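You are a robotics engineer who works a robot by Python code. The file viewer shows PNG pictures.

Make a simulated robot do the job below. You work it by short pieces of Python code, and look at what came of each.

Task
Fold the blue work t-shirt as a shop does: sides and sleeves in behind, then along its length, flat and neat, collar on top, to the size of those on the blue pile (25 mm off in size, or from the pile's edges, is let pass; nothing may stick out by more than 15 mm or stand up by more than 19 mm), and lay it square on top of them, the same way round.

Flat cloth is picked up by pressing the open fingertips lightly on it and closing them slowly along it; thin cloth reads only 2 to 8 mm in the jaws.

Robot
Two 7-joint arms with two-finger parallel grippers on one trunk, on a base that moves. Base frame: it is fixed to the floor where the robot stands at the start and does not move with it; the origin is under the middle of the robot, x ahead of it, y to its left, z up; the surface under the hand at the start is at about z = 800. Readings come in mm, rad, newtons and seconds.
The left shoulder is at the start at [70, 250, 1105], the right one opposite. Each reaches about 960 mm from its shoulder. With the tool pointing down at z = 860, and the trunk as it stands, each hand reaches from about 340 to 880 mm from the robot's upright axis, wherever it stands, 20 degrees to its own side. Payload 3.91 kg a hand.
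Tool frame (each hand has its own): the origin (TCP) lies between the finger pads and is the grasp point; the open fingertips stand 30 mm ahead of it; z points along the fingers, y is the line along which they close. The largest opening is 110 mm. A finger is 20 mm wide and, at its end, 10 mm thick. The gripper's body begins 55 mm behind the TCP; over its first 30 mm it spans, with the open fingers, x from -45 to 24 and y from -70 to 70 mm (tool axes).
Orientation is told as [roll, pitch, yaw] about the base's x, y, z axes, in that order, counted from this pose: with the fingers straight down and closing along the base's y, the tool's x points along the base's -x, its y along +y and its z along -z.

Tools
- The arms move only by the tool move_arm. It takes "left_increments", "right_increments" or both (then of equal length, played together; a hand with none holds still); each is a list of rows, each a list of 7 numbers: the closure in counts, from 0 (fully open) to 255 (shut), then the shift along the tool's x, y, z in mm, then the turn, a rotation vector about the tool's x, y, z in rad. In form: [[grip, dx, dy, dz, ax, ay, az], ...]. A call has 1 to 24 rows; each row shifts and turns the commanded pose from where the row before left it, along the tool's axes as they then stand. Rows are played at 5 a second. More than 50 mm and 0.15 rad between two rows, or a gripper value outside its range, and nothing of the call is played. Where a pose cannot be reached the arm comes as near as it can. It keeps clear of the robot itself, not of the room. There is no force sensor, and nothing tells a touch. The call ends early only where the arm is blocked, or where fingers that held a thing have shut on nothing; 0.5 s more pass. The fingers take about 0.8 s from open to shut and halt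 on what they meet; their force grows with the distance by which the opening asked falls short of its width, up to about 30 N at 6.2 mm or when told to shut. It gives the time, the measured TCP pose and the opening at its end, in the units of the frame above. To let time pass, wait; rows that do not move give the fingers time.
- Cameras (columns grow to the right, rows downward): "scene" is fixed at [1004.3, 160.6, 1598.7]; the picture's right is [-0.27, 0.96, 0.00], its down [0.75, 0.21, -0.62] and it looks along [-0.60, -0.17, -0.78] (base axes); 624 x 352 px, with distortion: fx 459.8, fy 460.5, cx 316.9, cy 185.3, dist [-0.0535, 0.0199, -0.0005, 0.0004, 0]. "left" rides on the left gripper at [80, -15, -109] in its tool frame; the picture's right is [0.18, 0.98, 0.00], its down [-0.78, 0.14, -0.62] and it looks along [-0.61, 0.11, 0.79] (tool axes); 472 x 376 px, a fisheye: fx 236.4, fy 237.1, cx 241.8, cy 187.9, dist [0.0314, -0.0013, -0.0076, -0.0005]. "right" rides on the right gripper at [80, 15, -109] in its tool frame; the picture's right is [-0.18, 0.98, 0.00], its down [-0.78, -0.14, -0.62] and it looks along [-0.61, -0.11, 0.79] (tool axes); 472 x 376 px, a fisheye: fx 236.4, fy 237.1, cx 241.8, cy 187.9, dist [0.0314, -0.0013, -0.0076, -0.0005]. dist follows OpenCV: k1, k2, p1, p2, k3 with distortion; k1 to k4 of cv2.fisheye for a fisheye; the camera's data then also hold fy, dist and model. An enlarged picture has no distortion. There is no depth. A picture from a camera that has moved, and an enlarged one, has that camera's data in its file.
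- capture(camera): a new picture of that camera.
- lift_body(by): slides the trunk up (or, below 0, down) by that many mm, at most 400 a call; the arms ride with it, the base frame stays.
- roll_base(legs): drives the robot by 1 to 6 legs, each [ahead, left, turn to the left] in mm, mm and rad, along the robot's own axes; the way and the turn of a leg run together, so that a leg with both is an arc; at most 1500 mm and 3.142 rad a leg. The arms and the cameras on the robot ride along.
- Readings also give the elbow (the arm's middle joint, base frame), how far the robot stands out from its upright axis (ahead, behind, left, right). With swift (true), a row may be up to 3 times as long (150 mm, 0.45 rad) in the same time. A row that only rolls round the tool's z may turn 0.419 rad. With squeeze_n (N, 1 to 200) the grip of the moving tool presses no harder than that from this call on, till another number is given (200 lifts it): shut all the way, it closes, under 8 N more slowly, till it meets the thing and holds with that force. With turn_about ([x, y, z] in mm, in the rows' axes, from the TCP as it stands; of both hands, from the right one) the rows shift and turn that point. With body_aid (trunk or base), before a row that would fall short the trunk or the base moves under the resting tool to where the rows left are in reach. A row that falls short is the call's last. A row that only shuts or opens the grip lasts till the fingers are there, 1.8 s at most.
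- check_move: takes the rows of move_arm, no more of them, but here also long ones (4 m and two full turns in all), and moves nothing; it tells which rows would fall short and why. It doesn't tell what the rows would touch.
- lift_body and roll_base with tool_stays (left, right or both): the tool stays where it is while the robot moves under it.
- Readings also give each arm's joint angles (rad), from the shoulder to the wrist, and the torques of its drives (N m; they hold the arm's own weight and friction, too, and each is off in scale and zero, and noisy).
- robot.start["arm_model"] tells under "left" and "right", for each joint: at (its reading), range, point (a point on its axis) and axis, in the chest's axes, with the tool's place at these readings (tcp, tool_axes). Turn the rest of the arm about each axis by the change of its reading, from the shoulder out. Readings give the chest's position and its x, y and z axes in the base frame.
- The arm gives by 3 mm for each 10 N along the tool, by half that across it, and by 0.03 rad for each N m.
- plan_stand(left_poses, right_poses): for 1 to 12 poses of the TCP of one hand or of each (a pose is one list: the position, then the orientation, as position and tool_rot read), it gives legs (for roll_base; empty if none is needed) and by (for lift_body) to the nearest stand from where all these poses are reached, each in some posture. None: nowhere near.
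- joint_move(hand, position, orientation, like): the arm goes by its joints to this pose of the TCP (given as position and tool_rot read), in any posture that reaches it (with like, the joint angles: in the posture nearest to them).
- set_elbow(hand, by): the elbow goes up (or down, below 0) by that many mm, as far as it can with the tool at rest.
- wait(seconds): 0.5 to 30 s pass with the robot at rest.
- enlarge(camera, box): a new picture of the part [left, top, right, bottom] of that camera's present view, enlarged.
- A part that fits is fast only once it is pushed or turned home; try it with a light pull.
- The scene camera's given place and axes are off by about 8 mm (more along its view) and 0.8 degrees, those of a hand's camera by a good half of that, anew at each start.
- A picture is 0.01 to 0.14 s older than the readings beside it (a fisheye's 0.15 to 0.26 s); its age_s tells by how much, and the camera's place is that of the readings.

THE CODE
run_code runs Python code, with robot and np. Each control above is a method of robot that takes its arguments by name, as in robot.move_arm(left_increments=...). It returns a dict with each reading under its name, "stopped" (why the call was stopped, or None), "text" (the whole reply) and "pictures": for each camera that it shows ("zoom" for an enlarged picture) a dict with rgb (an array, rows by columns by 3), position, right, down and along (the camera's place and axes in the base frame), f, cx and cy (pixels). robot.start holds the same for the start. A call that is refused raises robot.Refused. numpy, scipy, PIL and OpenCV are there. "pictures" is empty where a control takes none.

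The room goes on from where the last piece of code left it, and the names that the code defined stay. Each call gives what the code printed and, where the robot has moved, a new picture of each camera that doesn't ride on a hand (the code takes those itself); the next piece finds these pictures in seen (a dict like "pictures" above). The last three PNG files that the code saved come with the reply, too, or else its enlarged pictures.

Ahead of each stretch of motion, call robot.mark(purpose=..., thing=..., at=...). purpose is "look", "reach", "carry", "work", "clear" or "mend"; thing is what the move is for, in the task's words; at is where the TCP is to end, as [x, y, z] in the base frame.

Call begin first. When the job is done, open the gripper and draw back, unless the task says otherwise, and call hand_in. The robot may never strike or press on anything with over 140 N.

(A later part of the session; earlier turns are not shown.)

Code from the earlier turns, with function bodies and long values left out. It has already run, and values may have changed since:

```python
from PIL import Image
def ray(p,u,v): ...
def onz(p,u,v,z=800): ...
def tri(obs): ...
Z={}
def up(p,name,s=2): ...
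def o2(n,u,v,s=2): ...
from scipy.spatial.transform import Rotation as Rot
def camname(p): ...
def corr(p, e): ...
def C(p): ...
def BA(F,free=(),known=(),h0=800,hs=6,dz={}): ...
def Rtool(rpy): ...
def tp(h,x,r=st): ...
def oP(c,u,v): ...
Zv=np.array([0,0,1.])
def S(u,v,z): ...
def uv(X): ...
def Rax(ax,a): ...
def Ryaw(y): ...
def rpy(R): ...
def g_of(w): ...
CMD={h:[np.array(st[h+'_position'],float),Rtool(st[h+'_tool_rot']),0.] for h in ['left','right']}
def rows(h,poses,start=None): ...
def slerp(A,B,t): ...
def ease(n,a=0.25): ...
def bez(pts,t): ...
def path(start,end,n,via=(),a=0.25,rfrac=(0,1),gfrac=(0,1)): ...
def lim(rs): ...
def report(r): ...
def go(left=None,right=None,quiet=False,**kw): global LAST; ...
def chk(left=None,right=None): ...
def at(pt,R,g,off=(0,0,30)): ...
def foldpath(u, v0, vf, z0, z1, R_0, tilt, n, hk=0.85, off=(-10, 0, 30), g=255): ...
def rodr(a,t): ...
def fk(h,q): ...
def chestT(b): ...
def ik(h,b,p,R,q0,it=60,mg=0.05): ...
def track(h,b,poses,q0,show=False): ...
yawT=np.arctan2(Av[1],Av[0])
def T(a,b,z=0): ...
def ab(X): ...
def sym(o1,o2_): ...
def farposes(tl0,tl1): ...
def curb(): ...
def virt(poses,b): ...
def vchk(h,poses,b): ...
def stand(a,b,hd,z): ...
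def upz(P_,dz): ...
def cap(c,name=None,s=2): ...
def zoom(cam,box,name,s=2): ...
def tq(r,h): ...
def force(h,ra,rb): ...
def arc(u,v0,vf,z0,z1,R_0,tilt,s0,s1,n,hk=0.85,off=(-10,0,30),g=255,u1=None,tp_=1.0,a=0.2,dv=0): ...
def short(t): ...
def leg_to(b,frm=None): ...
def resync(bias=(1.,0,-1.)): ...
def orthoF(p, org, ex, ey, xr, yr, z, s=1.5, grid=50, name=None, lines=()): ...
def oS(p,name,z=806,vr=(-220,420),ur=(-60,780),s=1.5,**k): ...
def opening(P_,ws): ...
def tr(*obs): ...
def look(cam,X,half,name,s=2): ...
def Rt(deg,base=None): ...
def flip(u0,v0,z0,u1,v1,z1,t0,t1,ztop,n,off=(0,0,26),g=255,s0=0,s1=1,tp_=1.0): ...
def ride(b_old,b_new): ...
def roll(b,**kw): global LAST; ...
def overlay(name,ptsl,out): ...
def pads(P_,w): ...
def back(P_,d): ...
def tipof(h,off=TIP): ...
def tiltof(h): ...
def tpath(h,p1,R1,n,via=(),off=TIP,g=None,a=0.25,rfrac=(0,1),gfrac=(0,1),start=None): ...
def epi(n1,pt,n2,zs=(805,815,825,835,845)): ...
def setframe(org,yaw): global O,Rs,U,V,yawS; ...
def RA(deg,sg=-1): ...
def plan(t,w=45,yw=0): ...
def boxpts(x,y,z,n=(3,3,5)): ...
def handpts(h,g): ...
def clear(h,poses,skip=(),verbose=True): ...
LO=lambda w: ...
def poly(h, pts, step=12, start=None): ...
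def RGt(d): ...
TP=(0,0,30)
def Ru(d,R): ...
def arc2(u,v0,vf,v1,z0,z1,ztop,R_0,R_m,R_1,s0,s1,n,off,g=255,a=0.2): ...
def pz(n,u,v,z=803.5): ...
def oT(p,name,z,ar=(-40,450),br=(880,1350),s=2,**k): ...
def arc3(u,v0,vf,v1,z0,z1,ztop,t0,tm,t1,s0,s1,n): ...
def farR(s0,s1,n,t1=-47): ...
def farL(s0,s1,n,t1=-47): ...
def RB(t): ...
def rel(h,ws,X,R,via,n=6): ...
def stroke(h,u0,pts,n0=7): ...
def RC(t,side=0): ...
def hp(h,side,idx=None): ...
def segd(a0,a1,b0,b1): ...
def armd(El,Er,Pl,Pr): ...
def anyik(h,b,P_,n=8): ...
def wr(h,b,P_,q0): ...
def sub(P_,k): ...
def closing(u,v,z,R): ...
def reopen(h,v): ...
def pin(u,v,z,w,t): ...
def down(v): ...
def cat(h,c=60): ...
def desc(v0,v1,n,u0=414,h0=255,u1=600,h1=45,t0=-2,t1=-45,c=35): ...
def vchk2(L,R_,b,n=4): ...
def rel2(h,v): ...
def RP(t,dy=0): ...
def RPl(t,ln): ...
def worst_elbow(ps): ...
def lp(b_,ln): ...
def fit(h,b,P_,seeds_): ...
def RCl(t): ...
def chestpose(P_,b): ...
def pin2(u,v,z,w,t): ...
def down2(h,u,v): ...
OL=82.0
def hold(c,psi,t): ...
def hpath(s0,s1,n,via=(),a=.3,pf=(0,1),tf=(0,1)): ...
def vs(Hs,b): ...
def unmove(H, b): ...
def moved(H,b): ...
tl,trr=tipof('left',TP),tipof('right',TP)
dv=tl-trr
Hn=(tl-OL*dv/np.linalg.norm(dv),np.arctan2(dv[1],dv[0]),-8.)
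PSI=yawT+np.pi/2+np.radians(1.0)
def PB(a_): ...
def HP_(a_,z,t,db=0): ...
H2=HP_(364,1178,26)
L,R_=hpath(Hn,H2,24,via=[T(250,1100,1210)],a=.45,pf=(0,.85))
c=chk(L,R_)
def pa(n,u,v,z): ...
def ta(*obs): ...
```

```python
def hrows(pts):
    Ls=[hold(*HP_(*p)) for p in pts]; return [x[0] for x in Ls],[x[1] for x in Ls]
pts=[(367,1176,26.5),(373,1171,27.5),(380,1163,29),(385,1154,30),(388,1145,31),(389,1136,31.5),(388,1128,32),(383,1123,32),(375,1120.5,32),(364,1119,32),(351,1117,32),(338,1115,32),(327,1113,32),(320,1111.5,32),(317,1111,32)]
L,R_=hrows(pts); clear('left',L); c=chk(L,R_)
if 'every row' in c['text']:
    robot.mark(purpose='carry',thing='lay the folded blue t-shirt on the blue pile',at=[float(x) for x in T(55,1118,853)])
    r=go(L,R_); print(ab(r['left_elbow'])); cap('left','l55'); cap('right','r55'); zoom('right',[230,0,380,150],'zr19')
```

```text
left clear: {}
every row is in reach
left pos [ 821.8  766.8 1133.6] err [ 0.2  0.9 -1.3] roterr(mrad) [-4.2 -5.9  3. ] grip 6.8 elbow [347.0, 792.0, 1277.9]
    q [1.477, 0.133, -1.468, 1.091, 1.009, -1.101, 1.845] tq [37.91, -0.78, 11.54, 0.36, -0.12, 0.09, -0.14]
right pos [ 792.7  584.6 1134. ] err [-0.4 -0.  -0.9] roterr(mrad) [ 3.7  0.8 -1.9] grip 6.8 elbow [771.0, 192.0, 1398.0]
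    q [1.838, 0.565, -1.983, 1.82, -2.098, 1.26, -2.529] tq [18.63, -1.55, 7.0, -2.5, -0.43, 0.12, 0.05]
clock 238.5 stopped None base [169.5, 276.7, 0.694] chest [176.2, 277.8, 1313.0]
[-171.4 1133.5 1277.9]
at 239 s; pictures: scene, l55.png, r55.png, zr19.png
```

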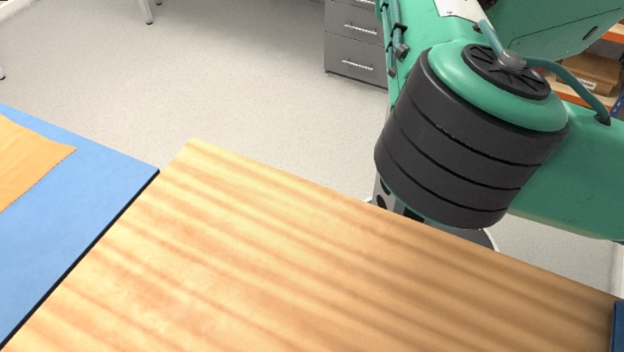

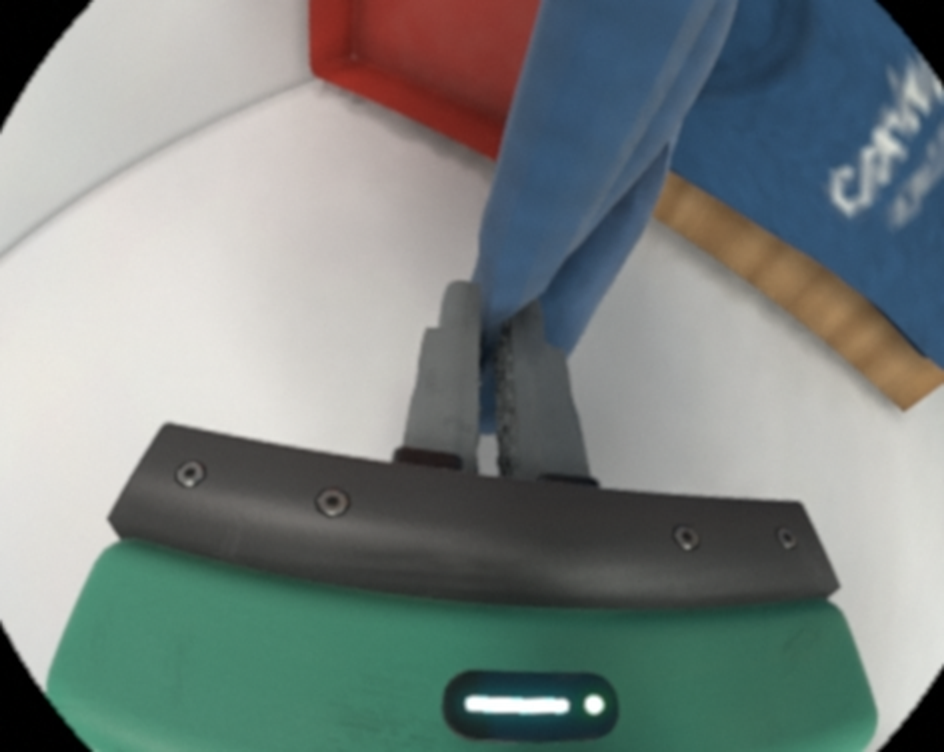

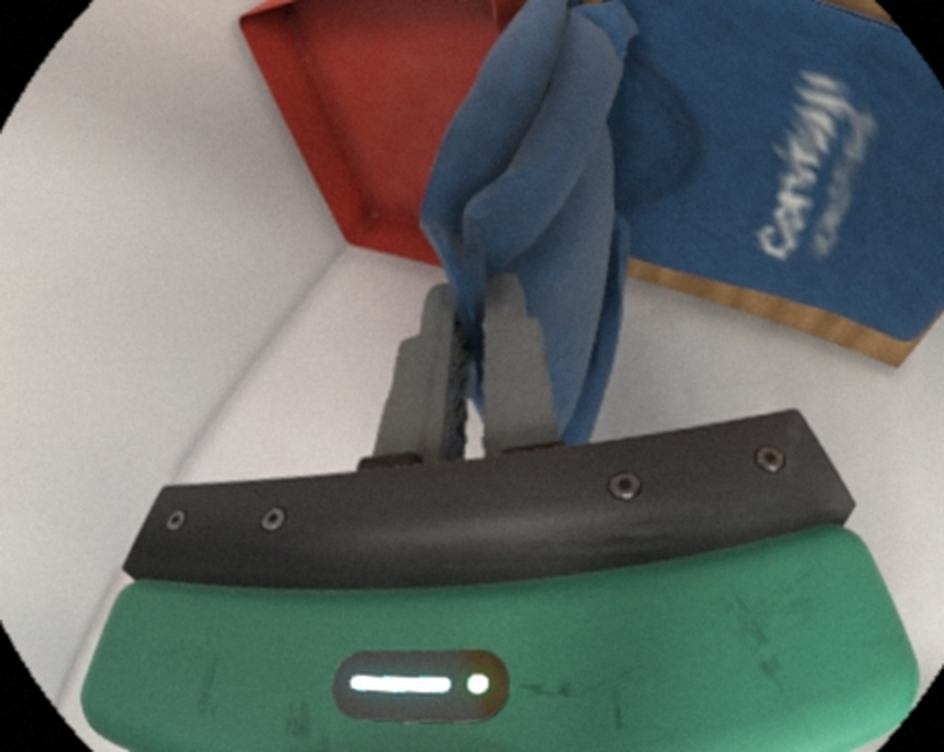

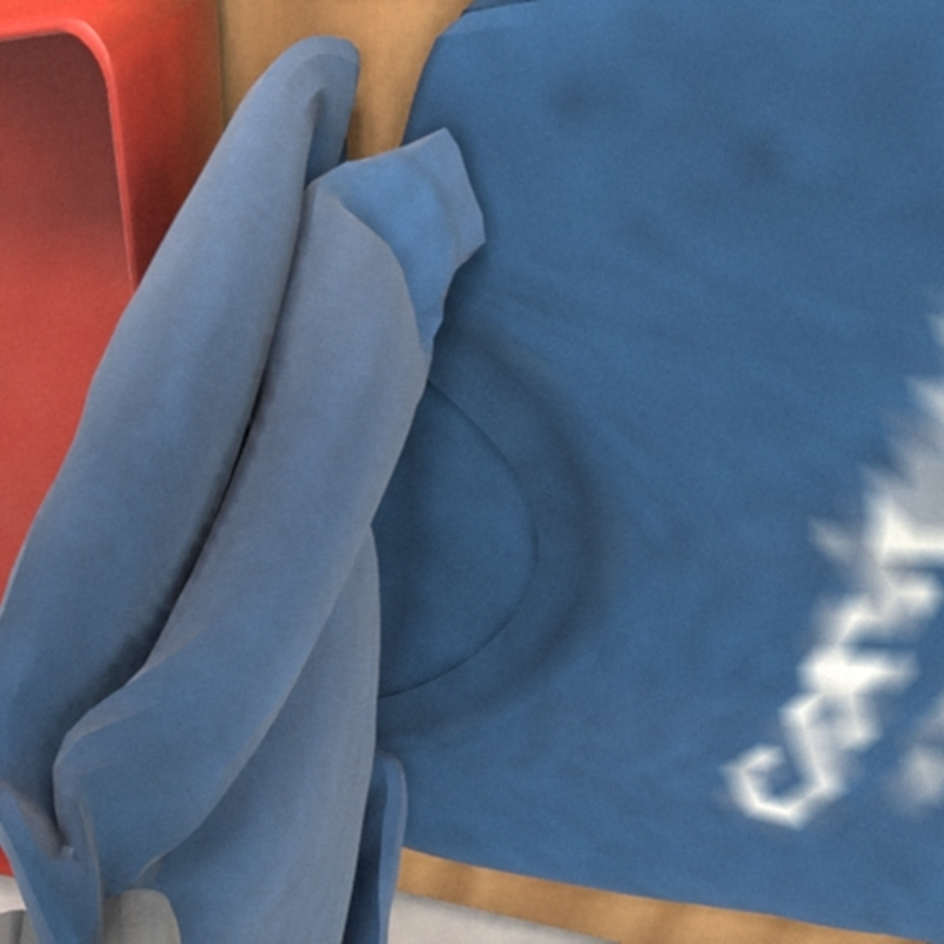

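```python
for p in [(445,128),(485,240),(455,272),(440,330),(310,185),(345,160),(400,265),(335,40),(357,60),(385,755),(405,790)]:
    print(p,pa('zr19',*p,833),pa('zr19',*p,850))
zoom('right',[275,0,335,60],'zr20'); zoom('right',[285,85,345,145],'zr21'); zoom('left',[300,0,400,100],'zl20');
```

```text
(445, 128) [354.3 995.7 833. ] [349.4 991.3 850. ]
(485, 240) [ 339.9 1019.6  833. ] [ 335.7 1014.1  850. ]
(455, 272) [ 347.4 1026.8  833. ] [ 342.8 1020.9  850. ]
(440, 330) [ 350.1 1041.1  833. ] [ 345.3 1034.5  850. ]
(310, 185) [ 392.6 1005.8  833. ] [ 385.7 1000.9  850. ]
(345, 160) [ 382.1 1000.8  833. ] [375.8 996.1 850. ]
(400, 265) [ 364.  1024.9  833. ] [ 358.6 1019.1  850. ]
(335, 40) [385.8 976.9 833. ] [379.3 973.4 850. ]
(357, 60) [379.6 981.1 833. ] [373.4 977.4 850. ]
(385, 755) [ 355.1 1200.6  833. ] [ 350.1 1186.3  850. ]
(405, 790) [ 344.4 1217.8  833. ] [ 339.9 1202.6  850. ]
at 239 s; pictures: zr20.png, zr21.png, zl20.png
```

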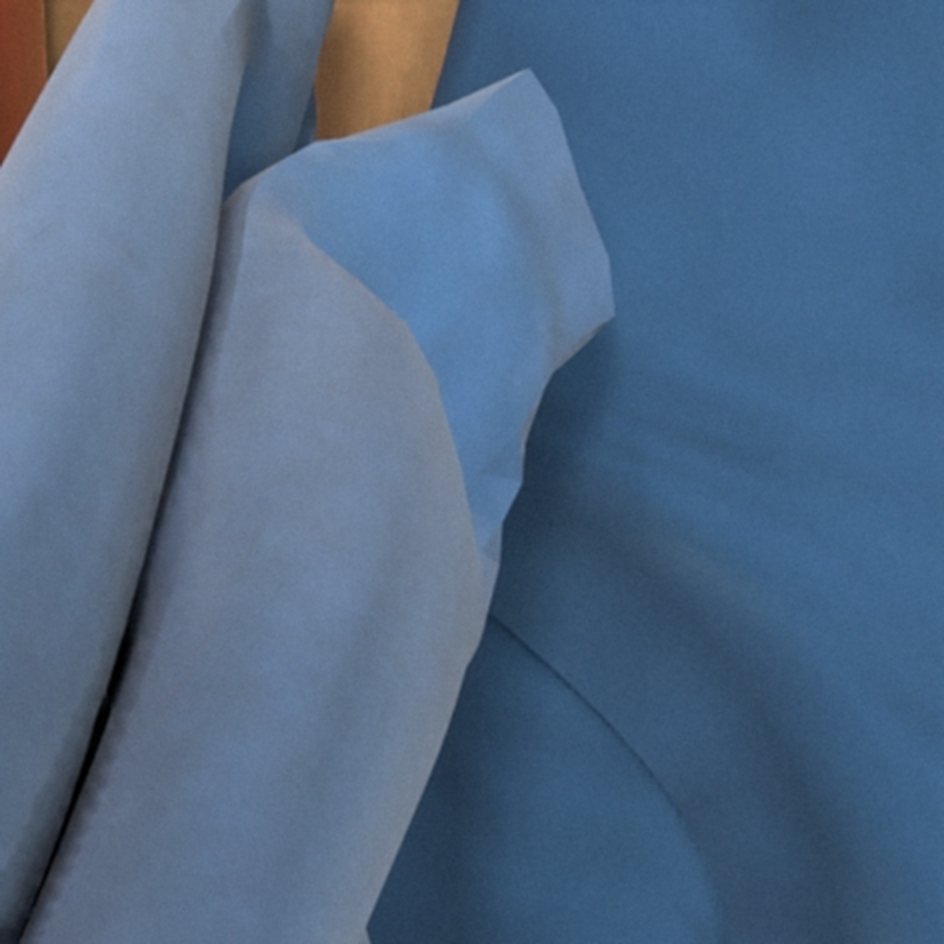

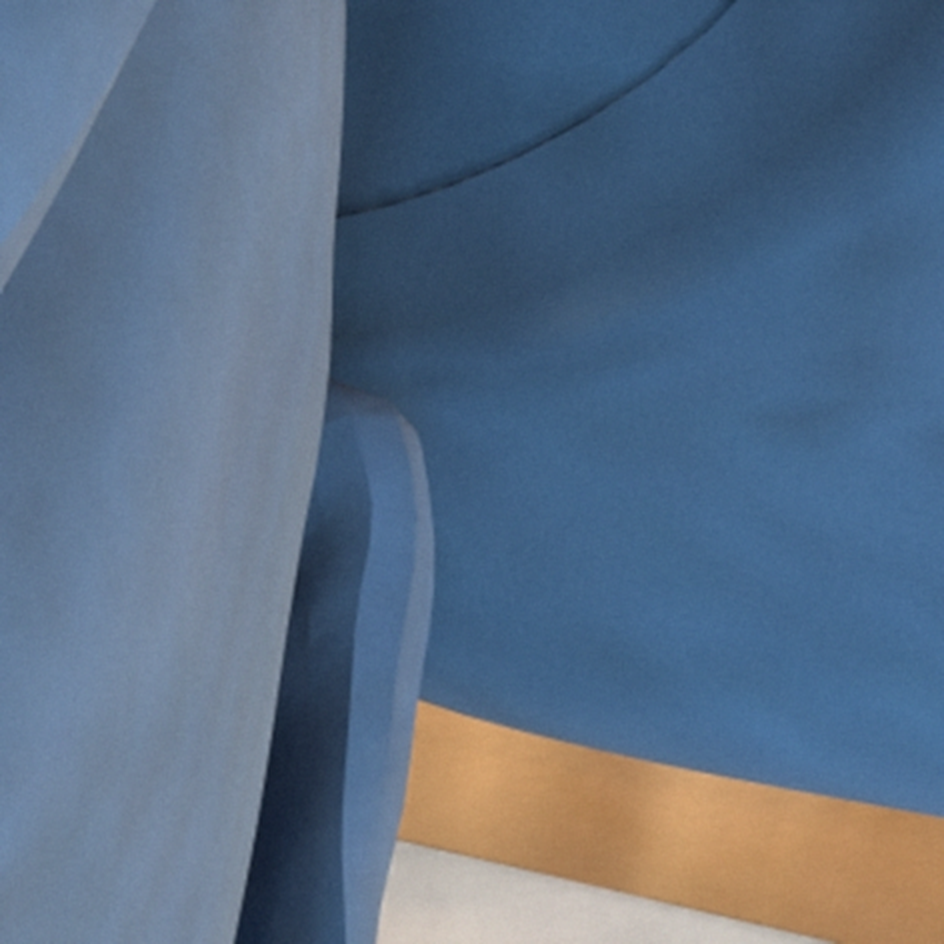

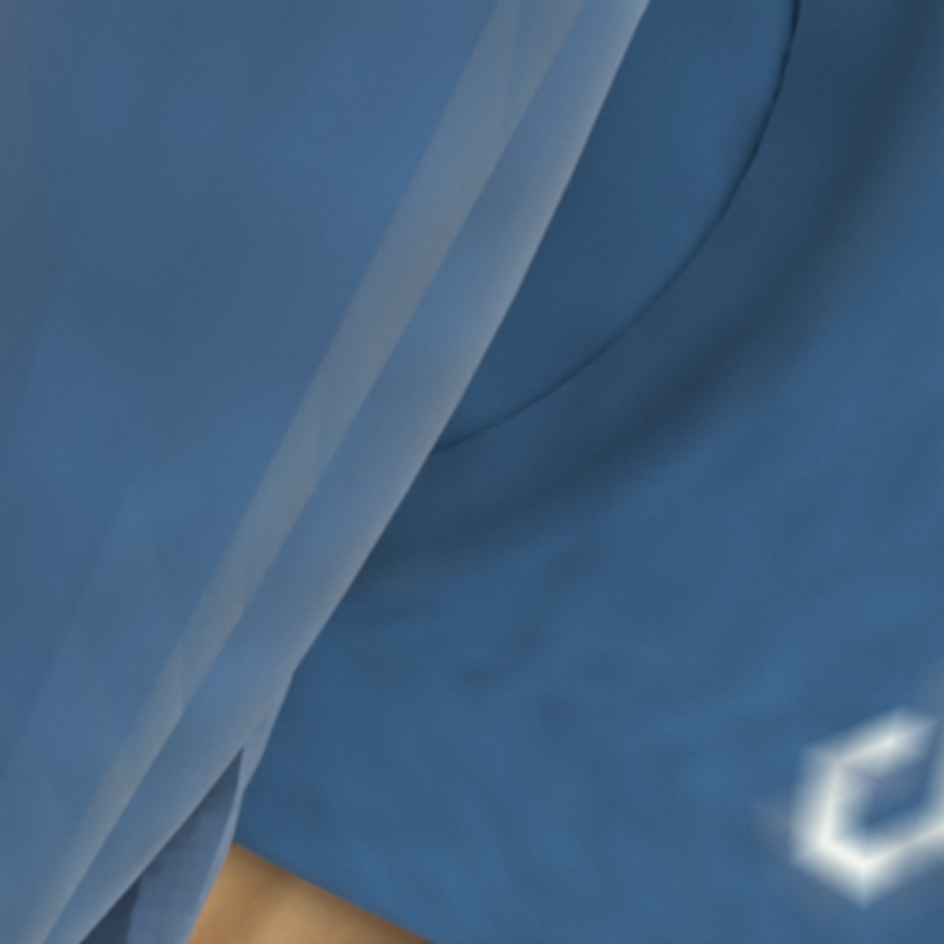

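```python
pts=[(317+(252-317)*e,1111+3*np.sin(np.pi*e*.8),32+3*e) for e in ease(9,.4)]
L,R_=hrows(pts); c=chk(L,R_)
if 'every row' in c['text']:
    r=go(L,R_); print(ab(r['left_elbow'])); cap('left','l56'); cap('right','r56'); zoom('right',[210,0,360,150],'zr22')
```

```text
every row is in reach
left pos [ 756.7  777.6 1135. ] err [ 0.5  1.1 -0.9] roterr(mrad) [-4.9 -3.6  4.5] grip 6.8 elbow [285.9, 842.0, 1270.8]
    q [1.459, 0.332, -1.473, 1.398, 0.949, -1.114, 1.976] tq [35.62, -0.27, 12.95, 0.37, -0.27, 0.1, -0.09]
right pos [ 726.7  595.  1135.3] err [-1.  -0.2 -0.6] roterr(mrad) [ 6.  -0.5 -5.6] grip 6.8 elbow [758.9, 231.1, 1409.1]
    q [1.861, 0.459, -1.99, 1.918, -2.122, 1.375, -2.358] tq [18.24, -0.52, 6.54, -1.95, -0.54, 0.13, 0.03]
clock 242.3 stopped None base [169.5, 276.7, 0.694] chest [175.6, 278.2, 1311.5]
[-240.3 1172.2 1270.8]
at 242 s; pictures: scene, l56.png, r56.png, zr22.png
```

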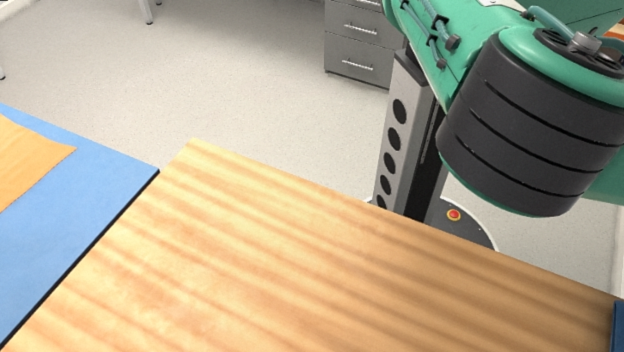

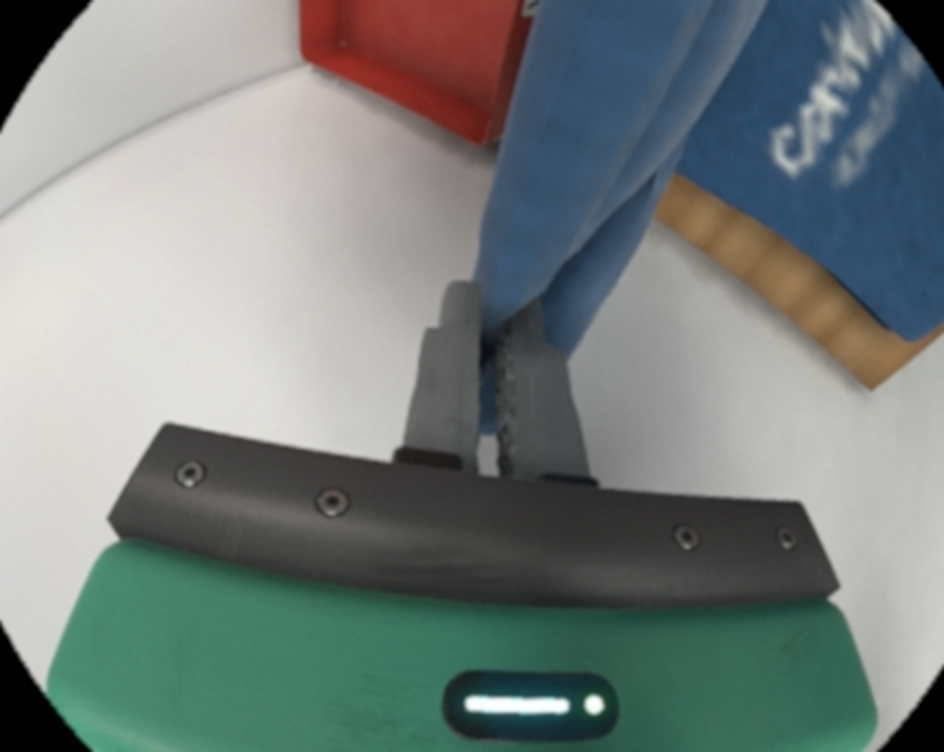

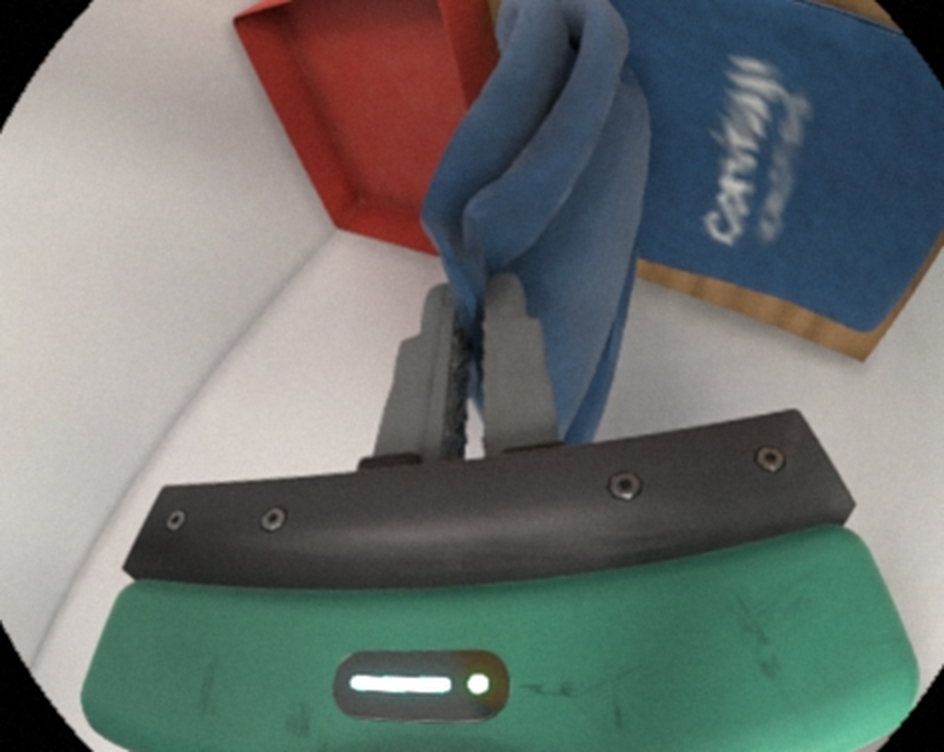

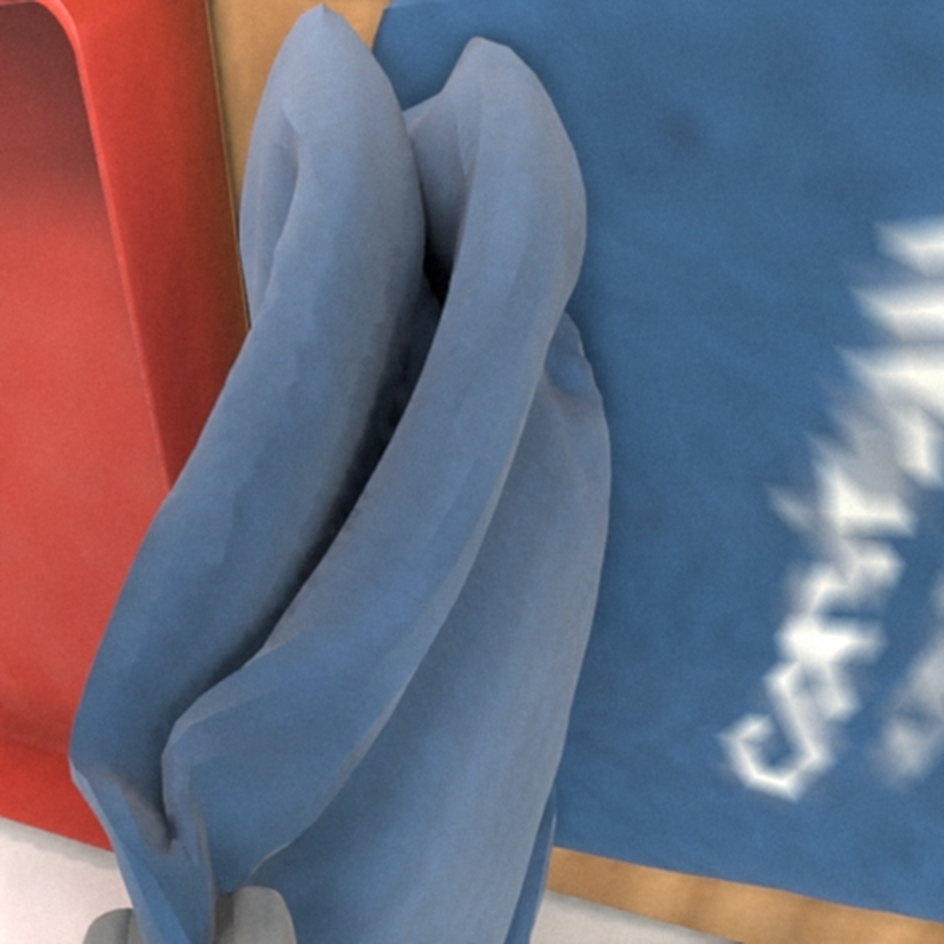

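```python
for p in [(478,40),(510,48),(585,210),(440,95),(323,8),(243,230),(568,315),(608,430),(374,48)]:
    print(p,pa('zr22',*p,833),pa('zr22',*p,850),pa('zr22',*p,870))
```

```text
(478, 40) [331.4 987.  833. ] [324.1 982.9 850. ] [315.5 978.1 870. ]
(510, 48) [322.5 988.9 833. ] [315.7 984.8 850. ] [307.6 979.9 870. ]
(585, 210) [ 298.4 1022.2  833. ] [ 292.8 1016.4  850. ] [ 286.1 1009.6  870. ]
(440, 95) [341.9 997.1 833. ] [334.1 992.5 850. ] [325.  987.2 870. ]
(323, 8) [376.5 978.3 833. ] [367.  974.7 850. ] [355.8 970.4 870. ]
(243, 230) [ 410.8 1026.7  833. ] [ 399.7 1020.7  850. ] [ 386.6 1013.7  870. ]
(568, 315) [ 300.3 1046.9  833. ] [ 294.5 1039.9  850. ] [ 287.7 1031.7  870. ]
(608, 430) [ 283.8 1077.3  833. ] [ 278.8 1068.8  850. ] [ 273.  1058.8  870. ]
(374, 48) [361.5 986.9 833. ] [352.7 982.8 850. ] [342.4 978.  870. ]
at 242 s; pictures: none, as the robot has not moved
```

```python
zoom('right',[290,15,345,70],'zr23'); zoom('right',[290,60,345,140],'zr24'); zoom('left',[320,0,400,100],'zl23');
print(ab(C(Z['zr23'])['position']),ab(C(Z['zl23'])['position']))
```

```text
[ 181.7  903.1 1182.5] [ 205.2 1085.4 1198.7]
at 242 s; pictures: zr23.png, zr24.png, zl23.png
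```

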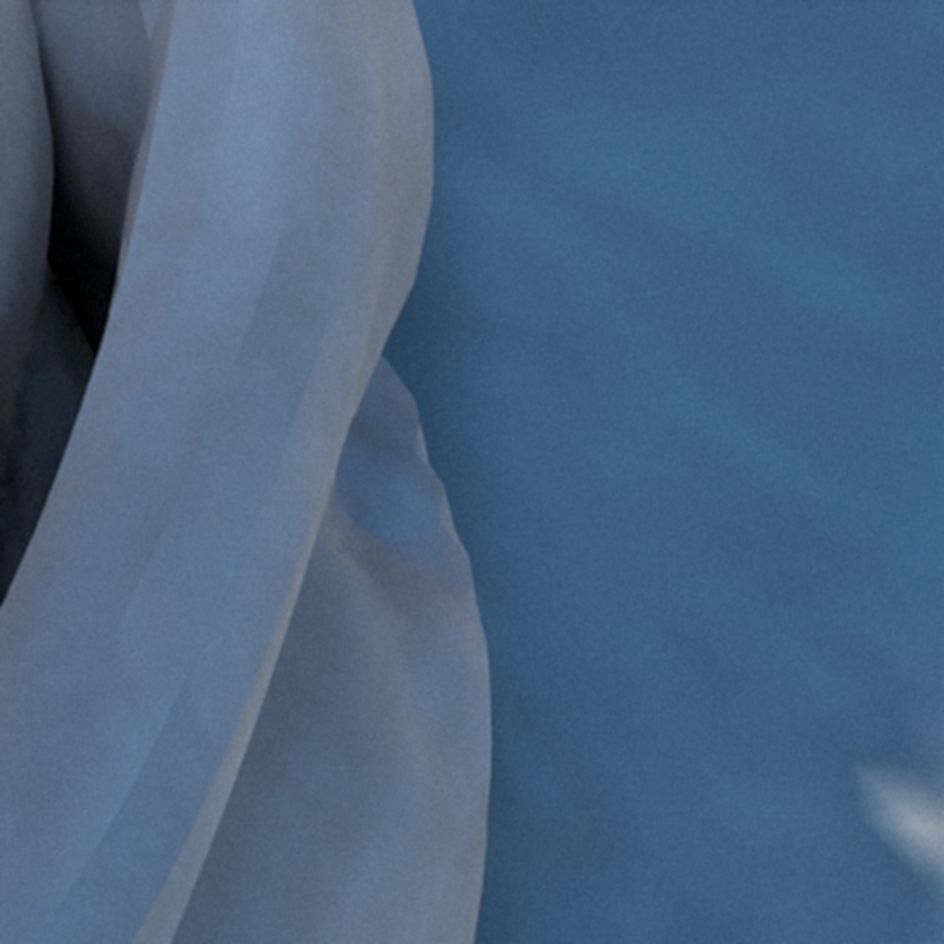

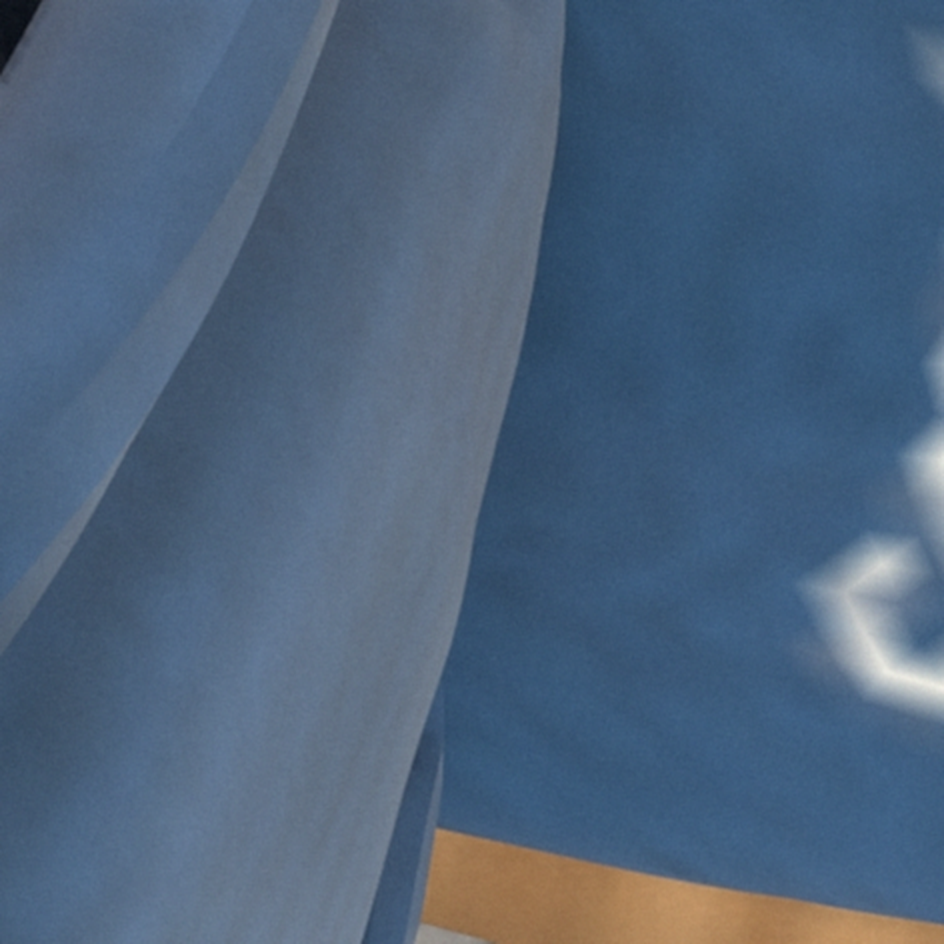

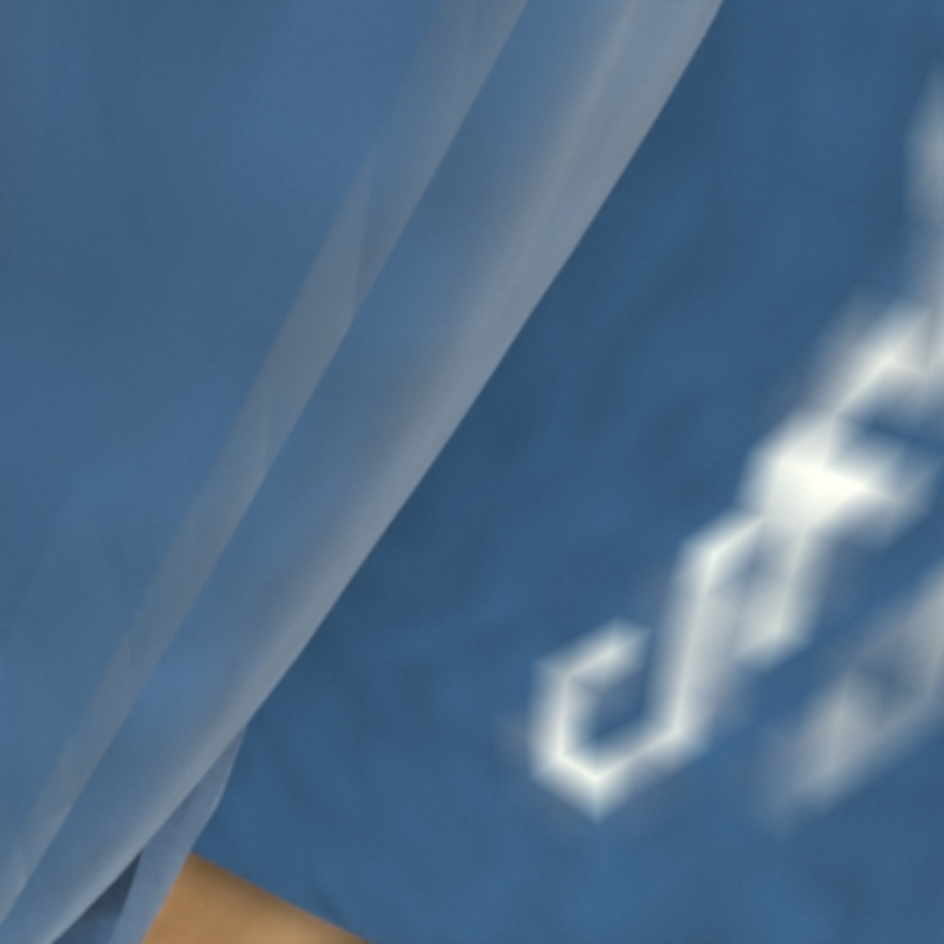

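```python
pts=[(253,1114,35),(257,1121,35),(265,1129,34.5),(278,1137,34),(294,1143,33.5),(311,1146,33),(328,1148,33),(344,1148,33),(358,1148,33),(370,1147,33),(379,1146,33),(386,1144,33),(390,1142,33),(392,1140,33),(393,1139,33)]
L,R_=hrows(pts); c=chk(L,R_)
if 'every row' in c['text']:
    robot.mark(purpose='mend',thing='set the hem of the folded blue t-shirt farther out on the pile',at=[float(x) for x in L[-1][0]])
    r=go(L,R_); cap('left','l57'); cap('right','r57'); zoom('right',[250,0,400,150],'zr25')
```

```text
every row is in reach
left pos [ 896.6  756.1 1162.7] err [0.4 2.3 0.1] roterr(mrad) [-2.9 -6.1 -0.1] grip 6.8 elbow [411.9, 709.0, 1298.1]
    q [1.527, -0.131, -1.421, 0.63, 1.093, -1.031, 1.63] tq [39.17, -0.85, 6.86, 0.58, -0.08, 0.21, -0.13]
right pos [ 867.3  572.1 1162.1] err [-0.4 -0.5 -0.5] roterr(mrad) [ 6.1 -2.1 -1. ] grip 6.8 elbow [773.0, 163.1, 1404.0]
    q [1.874, 0.634, -1.986, 1.695, -2.047, 1.185, -2.723] tq [20.16, -2.48, 6.85, -3.44, -0.49, 0.06, 0.06]
clock 246.6 stopped None base [169.5, 276.7, 0.694] chest [176.6, 277.4, 1311.6]
at 247 s; pictures: scene, l57.png, r57.png, zr25.png
```

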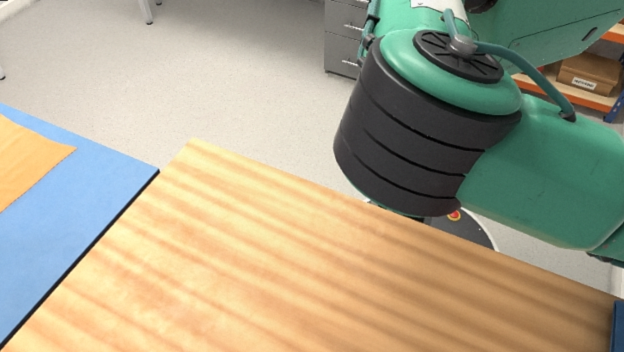

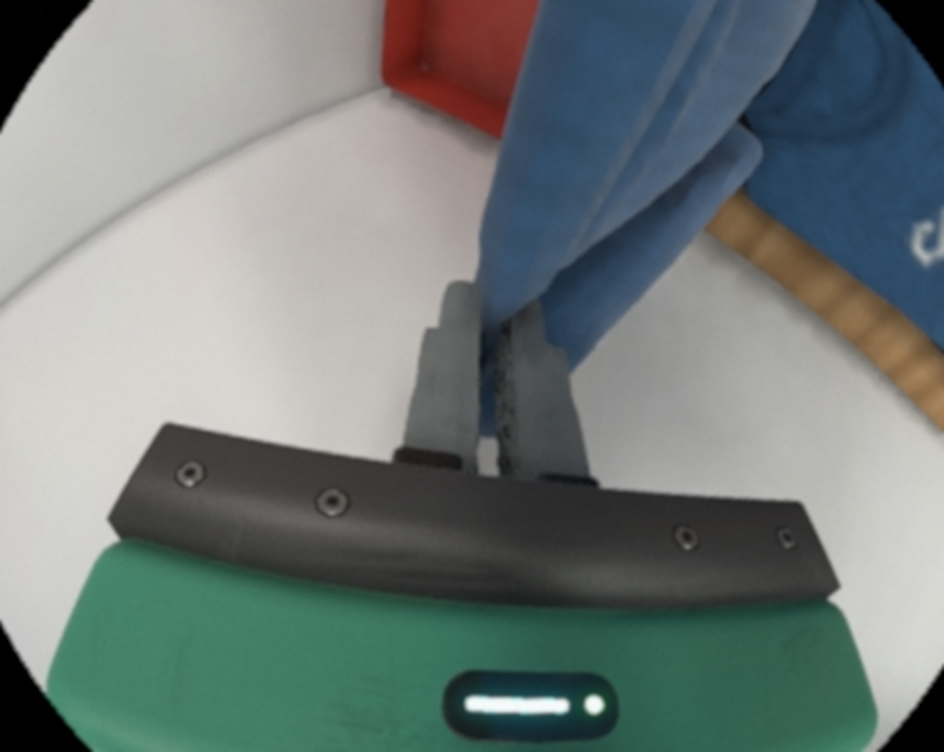

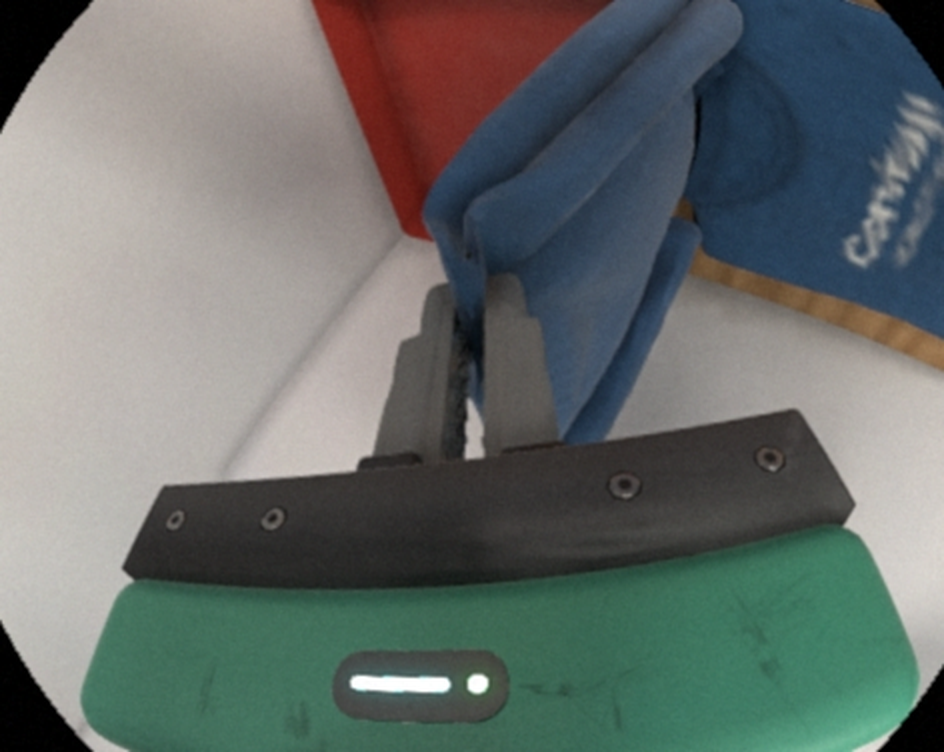

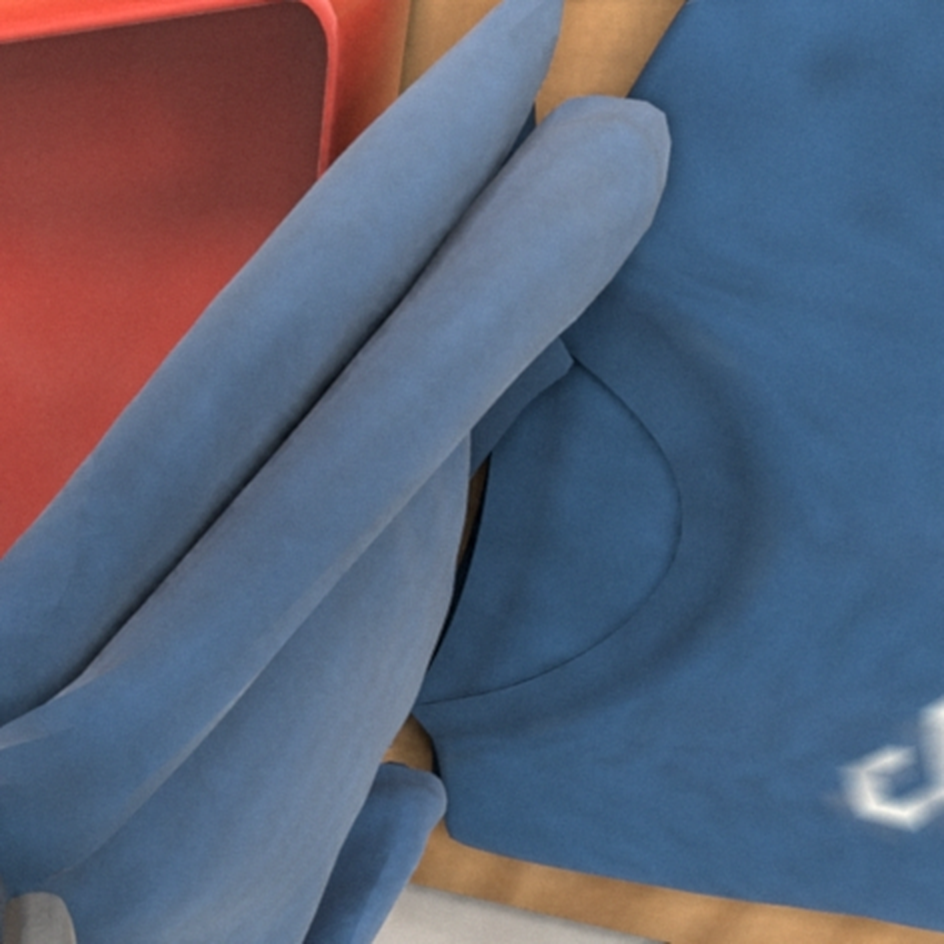

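```python
zoom('right',[320,25,380,85],'zr26'); zoom('left',[340,10,420,90],'zl26')
print(pa('zr25',575,362,833),pa('zr25',490,455,833),pa('zr25',668,135,840),pa('zr25',445,795,840))
```

```text
[ 358.9 1050.8  833. ] [ 376.8 1078.1  833. ] [352.5 998.6 840. ] [ 357.8 1217.1  840. ]
at 247 s; pictures: zr26.png, zl26.png
```

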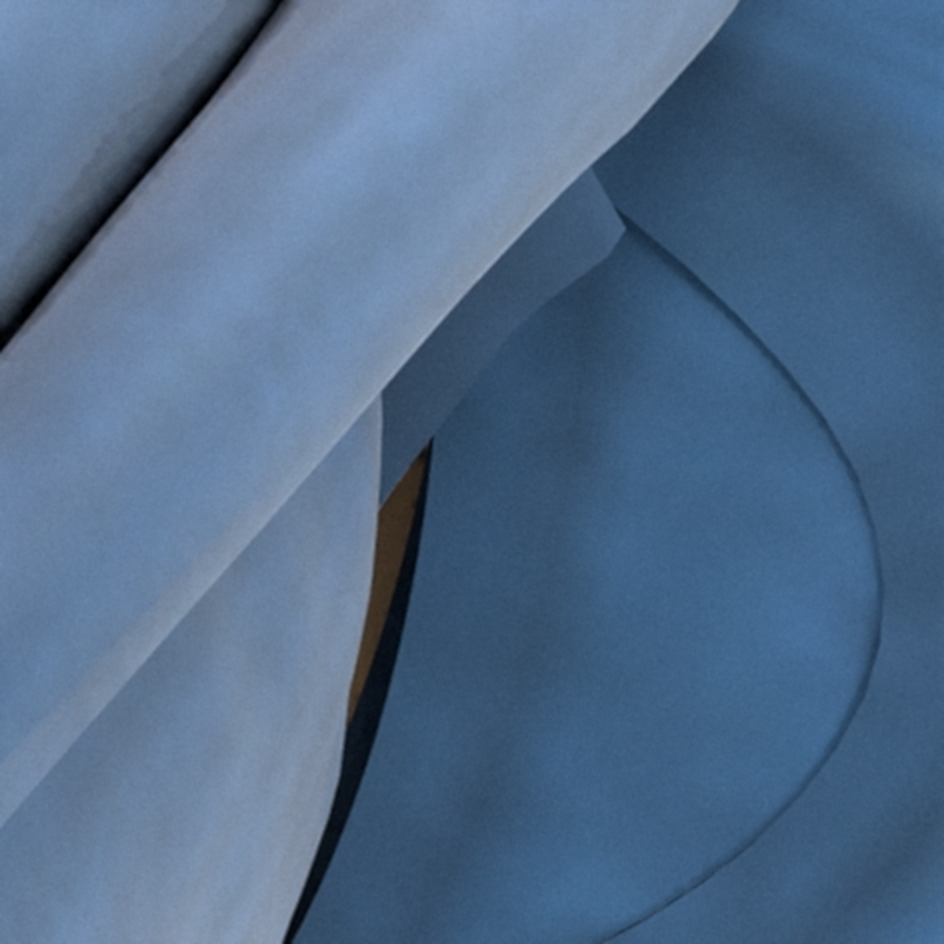

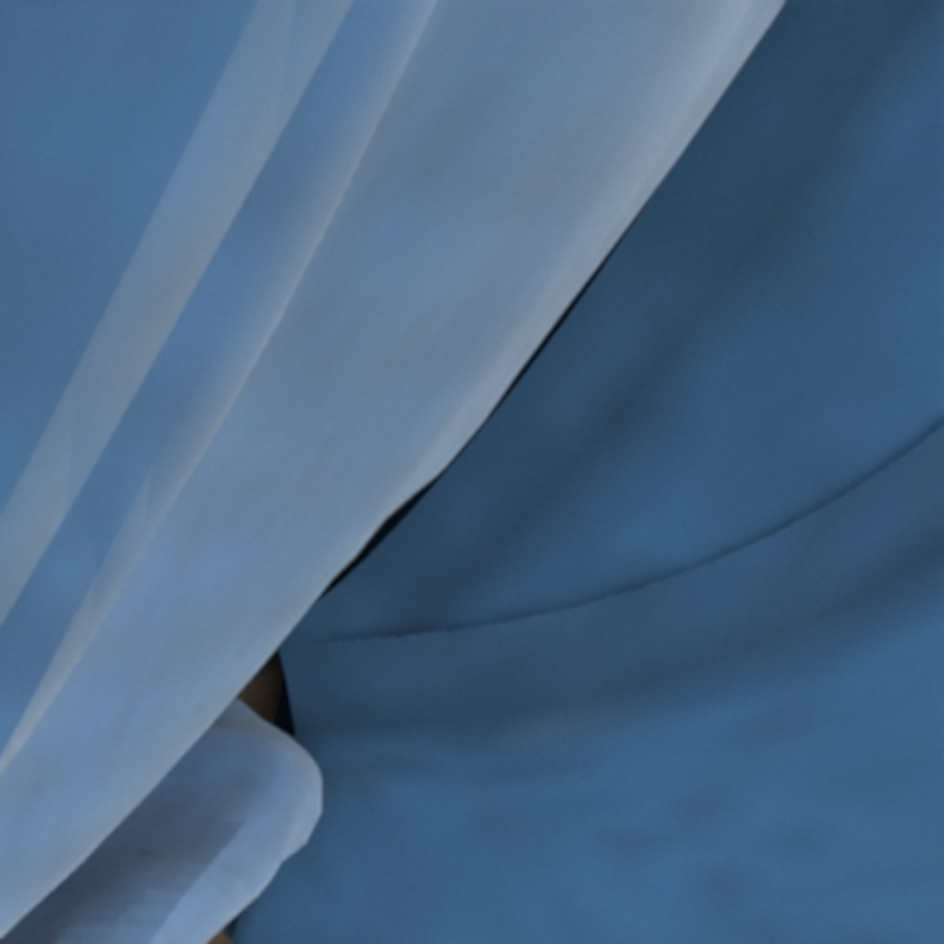

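```python
ims=[np.array(oT(Z[n],None,831,ar=(120,440),br=(940,1300),s=1.5)) for n in ['l53','l54','r54','l57','r57','r56']]
Image.fromarray(np.vstack([np.hstack(ims[:3]),np.hstack(ims[3:])])).save('o57.png')
```

```text
at 247 s; pictures: o57.png
```

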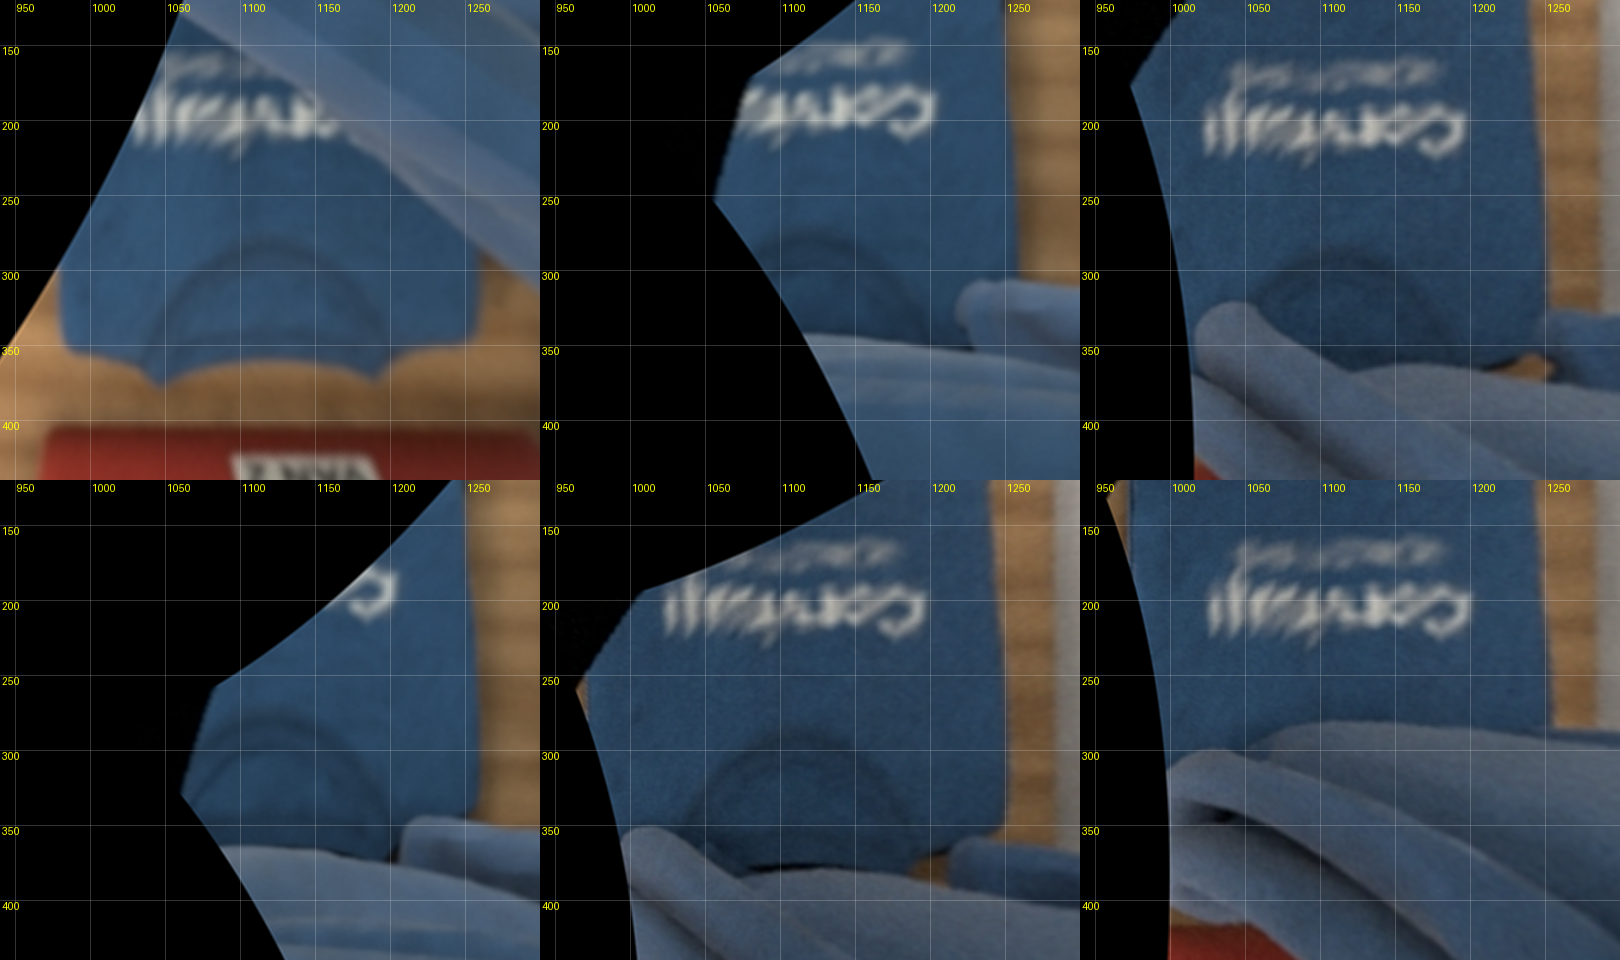

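```python
pts=[(393,1143,33),(394,1151,33.5),(396,1160,34),(400,1166,35),(405,1168,36),(409,1166,37),(411,1160,37),(412,1152,37),(412,1143,37),(412,1134,37),(412,1126,37),(411,1120,37),(409,1116,37),(407,1114,37)]
L,R_=hrows(pts); clear('left',L); c=chk(L,R_)
if 'every row' in c['text']:
    robot.mark(purpose='mend',thing='set the hem of the folded blue t-shirt farther out on the pile',at=[float(x) for x in L[-1][0]])
    r=go(L,R_); cap('left','l58'); cap('right','r58'); zoom('right',[260,0,410,150],'zr27')
```

```text
left clear: {}
every row is in reach
left pos [ 909.   753.4 1135.7] err [ 0.6  1.5 -0.8] roterr(mrad) [-6.6 -1.3  2.4] grip 6.8 elbow [414.9, 700.0, 1277.1]
    q [1.473, -0.152, -1.393, 0.59, 1.038, -0.934, 1.644] tq [39.74, -1.22, 6.49, 1.19, 0.01, 0.25, -0.13]
right pos [ 879.4  570.2 1136.4] err [-0.5 -0.4 -0.1] roterr(mrad) [ 6.3  1.1 -2. ] grip 6.8 elbow [775.1, 168.9, 1391.0]
    q [1.834, 0.623, -2.019, 1.686, -2.157, 1.175, -2.679] tq [19.57, -2.27, 7.43, -2.86, -0.58, 0.0, 0.1]
clock 250.5 stopped None base [169.5, 276.7, 0.694] chest [176.6, 277.4, 1311.6]
at 252 s; pictures: scene, l58.png, r58.png, zr27.png
```

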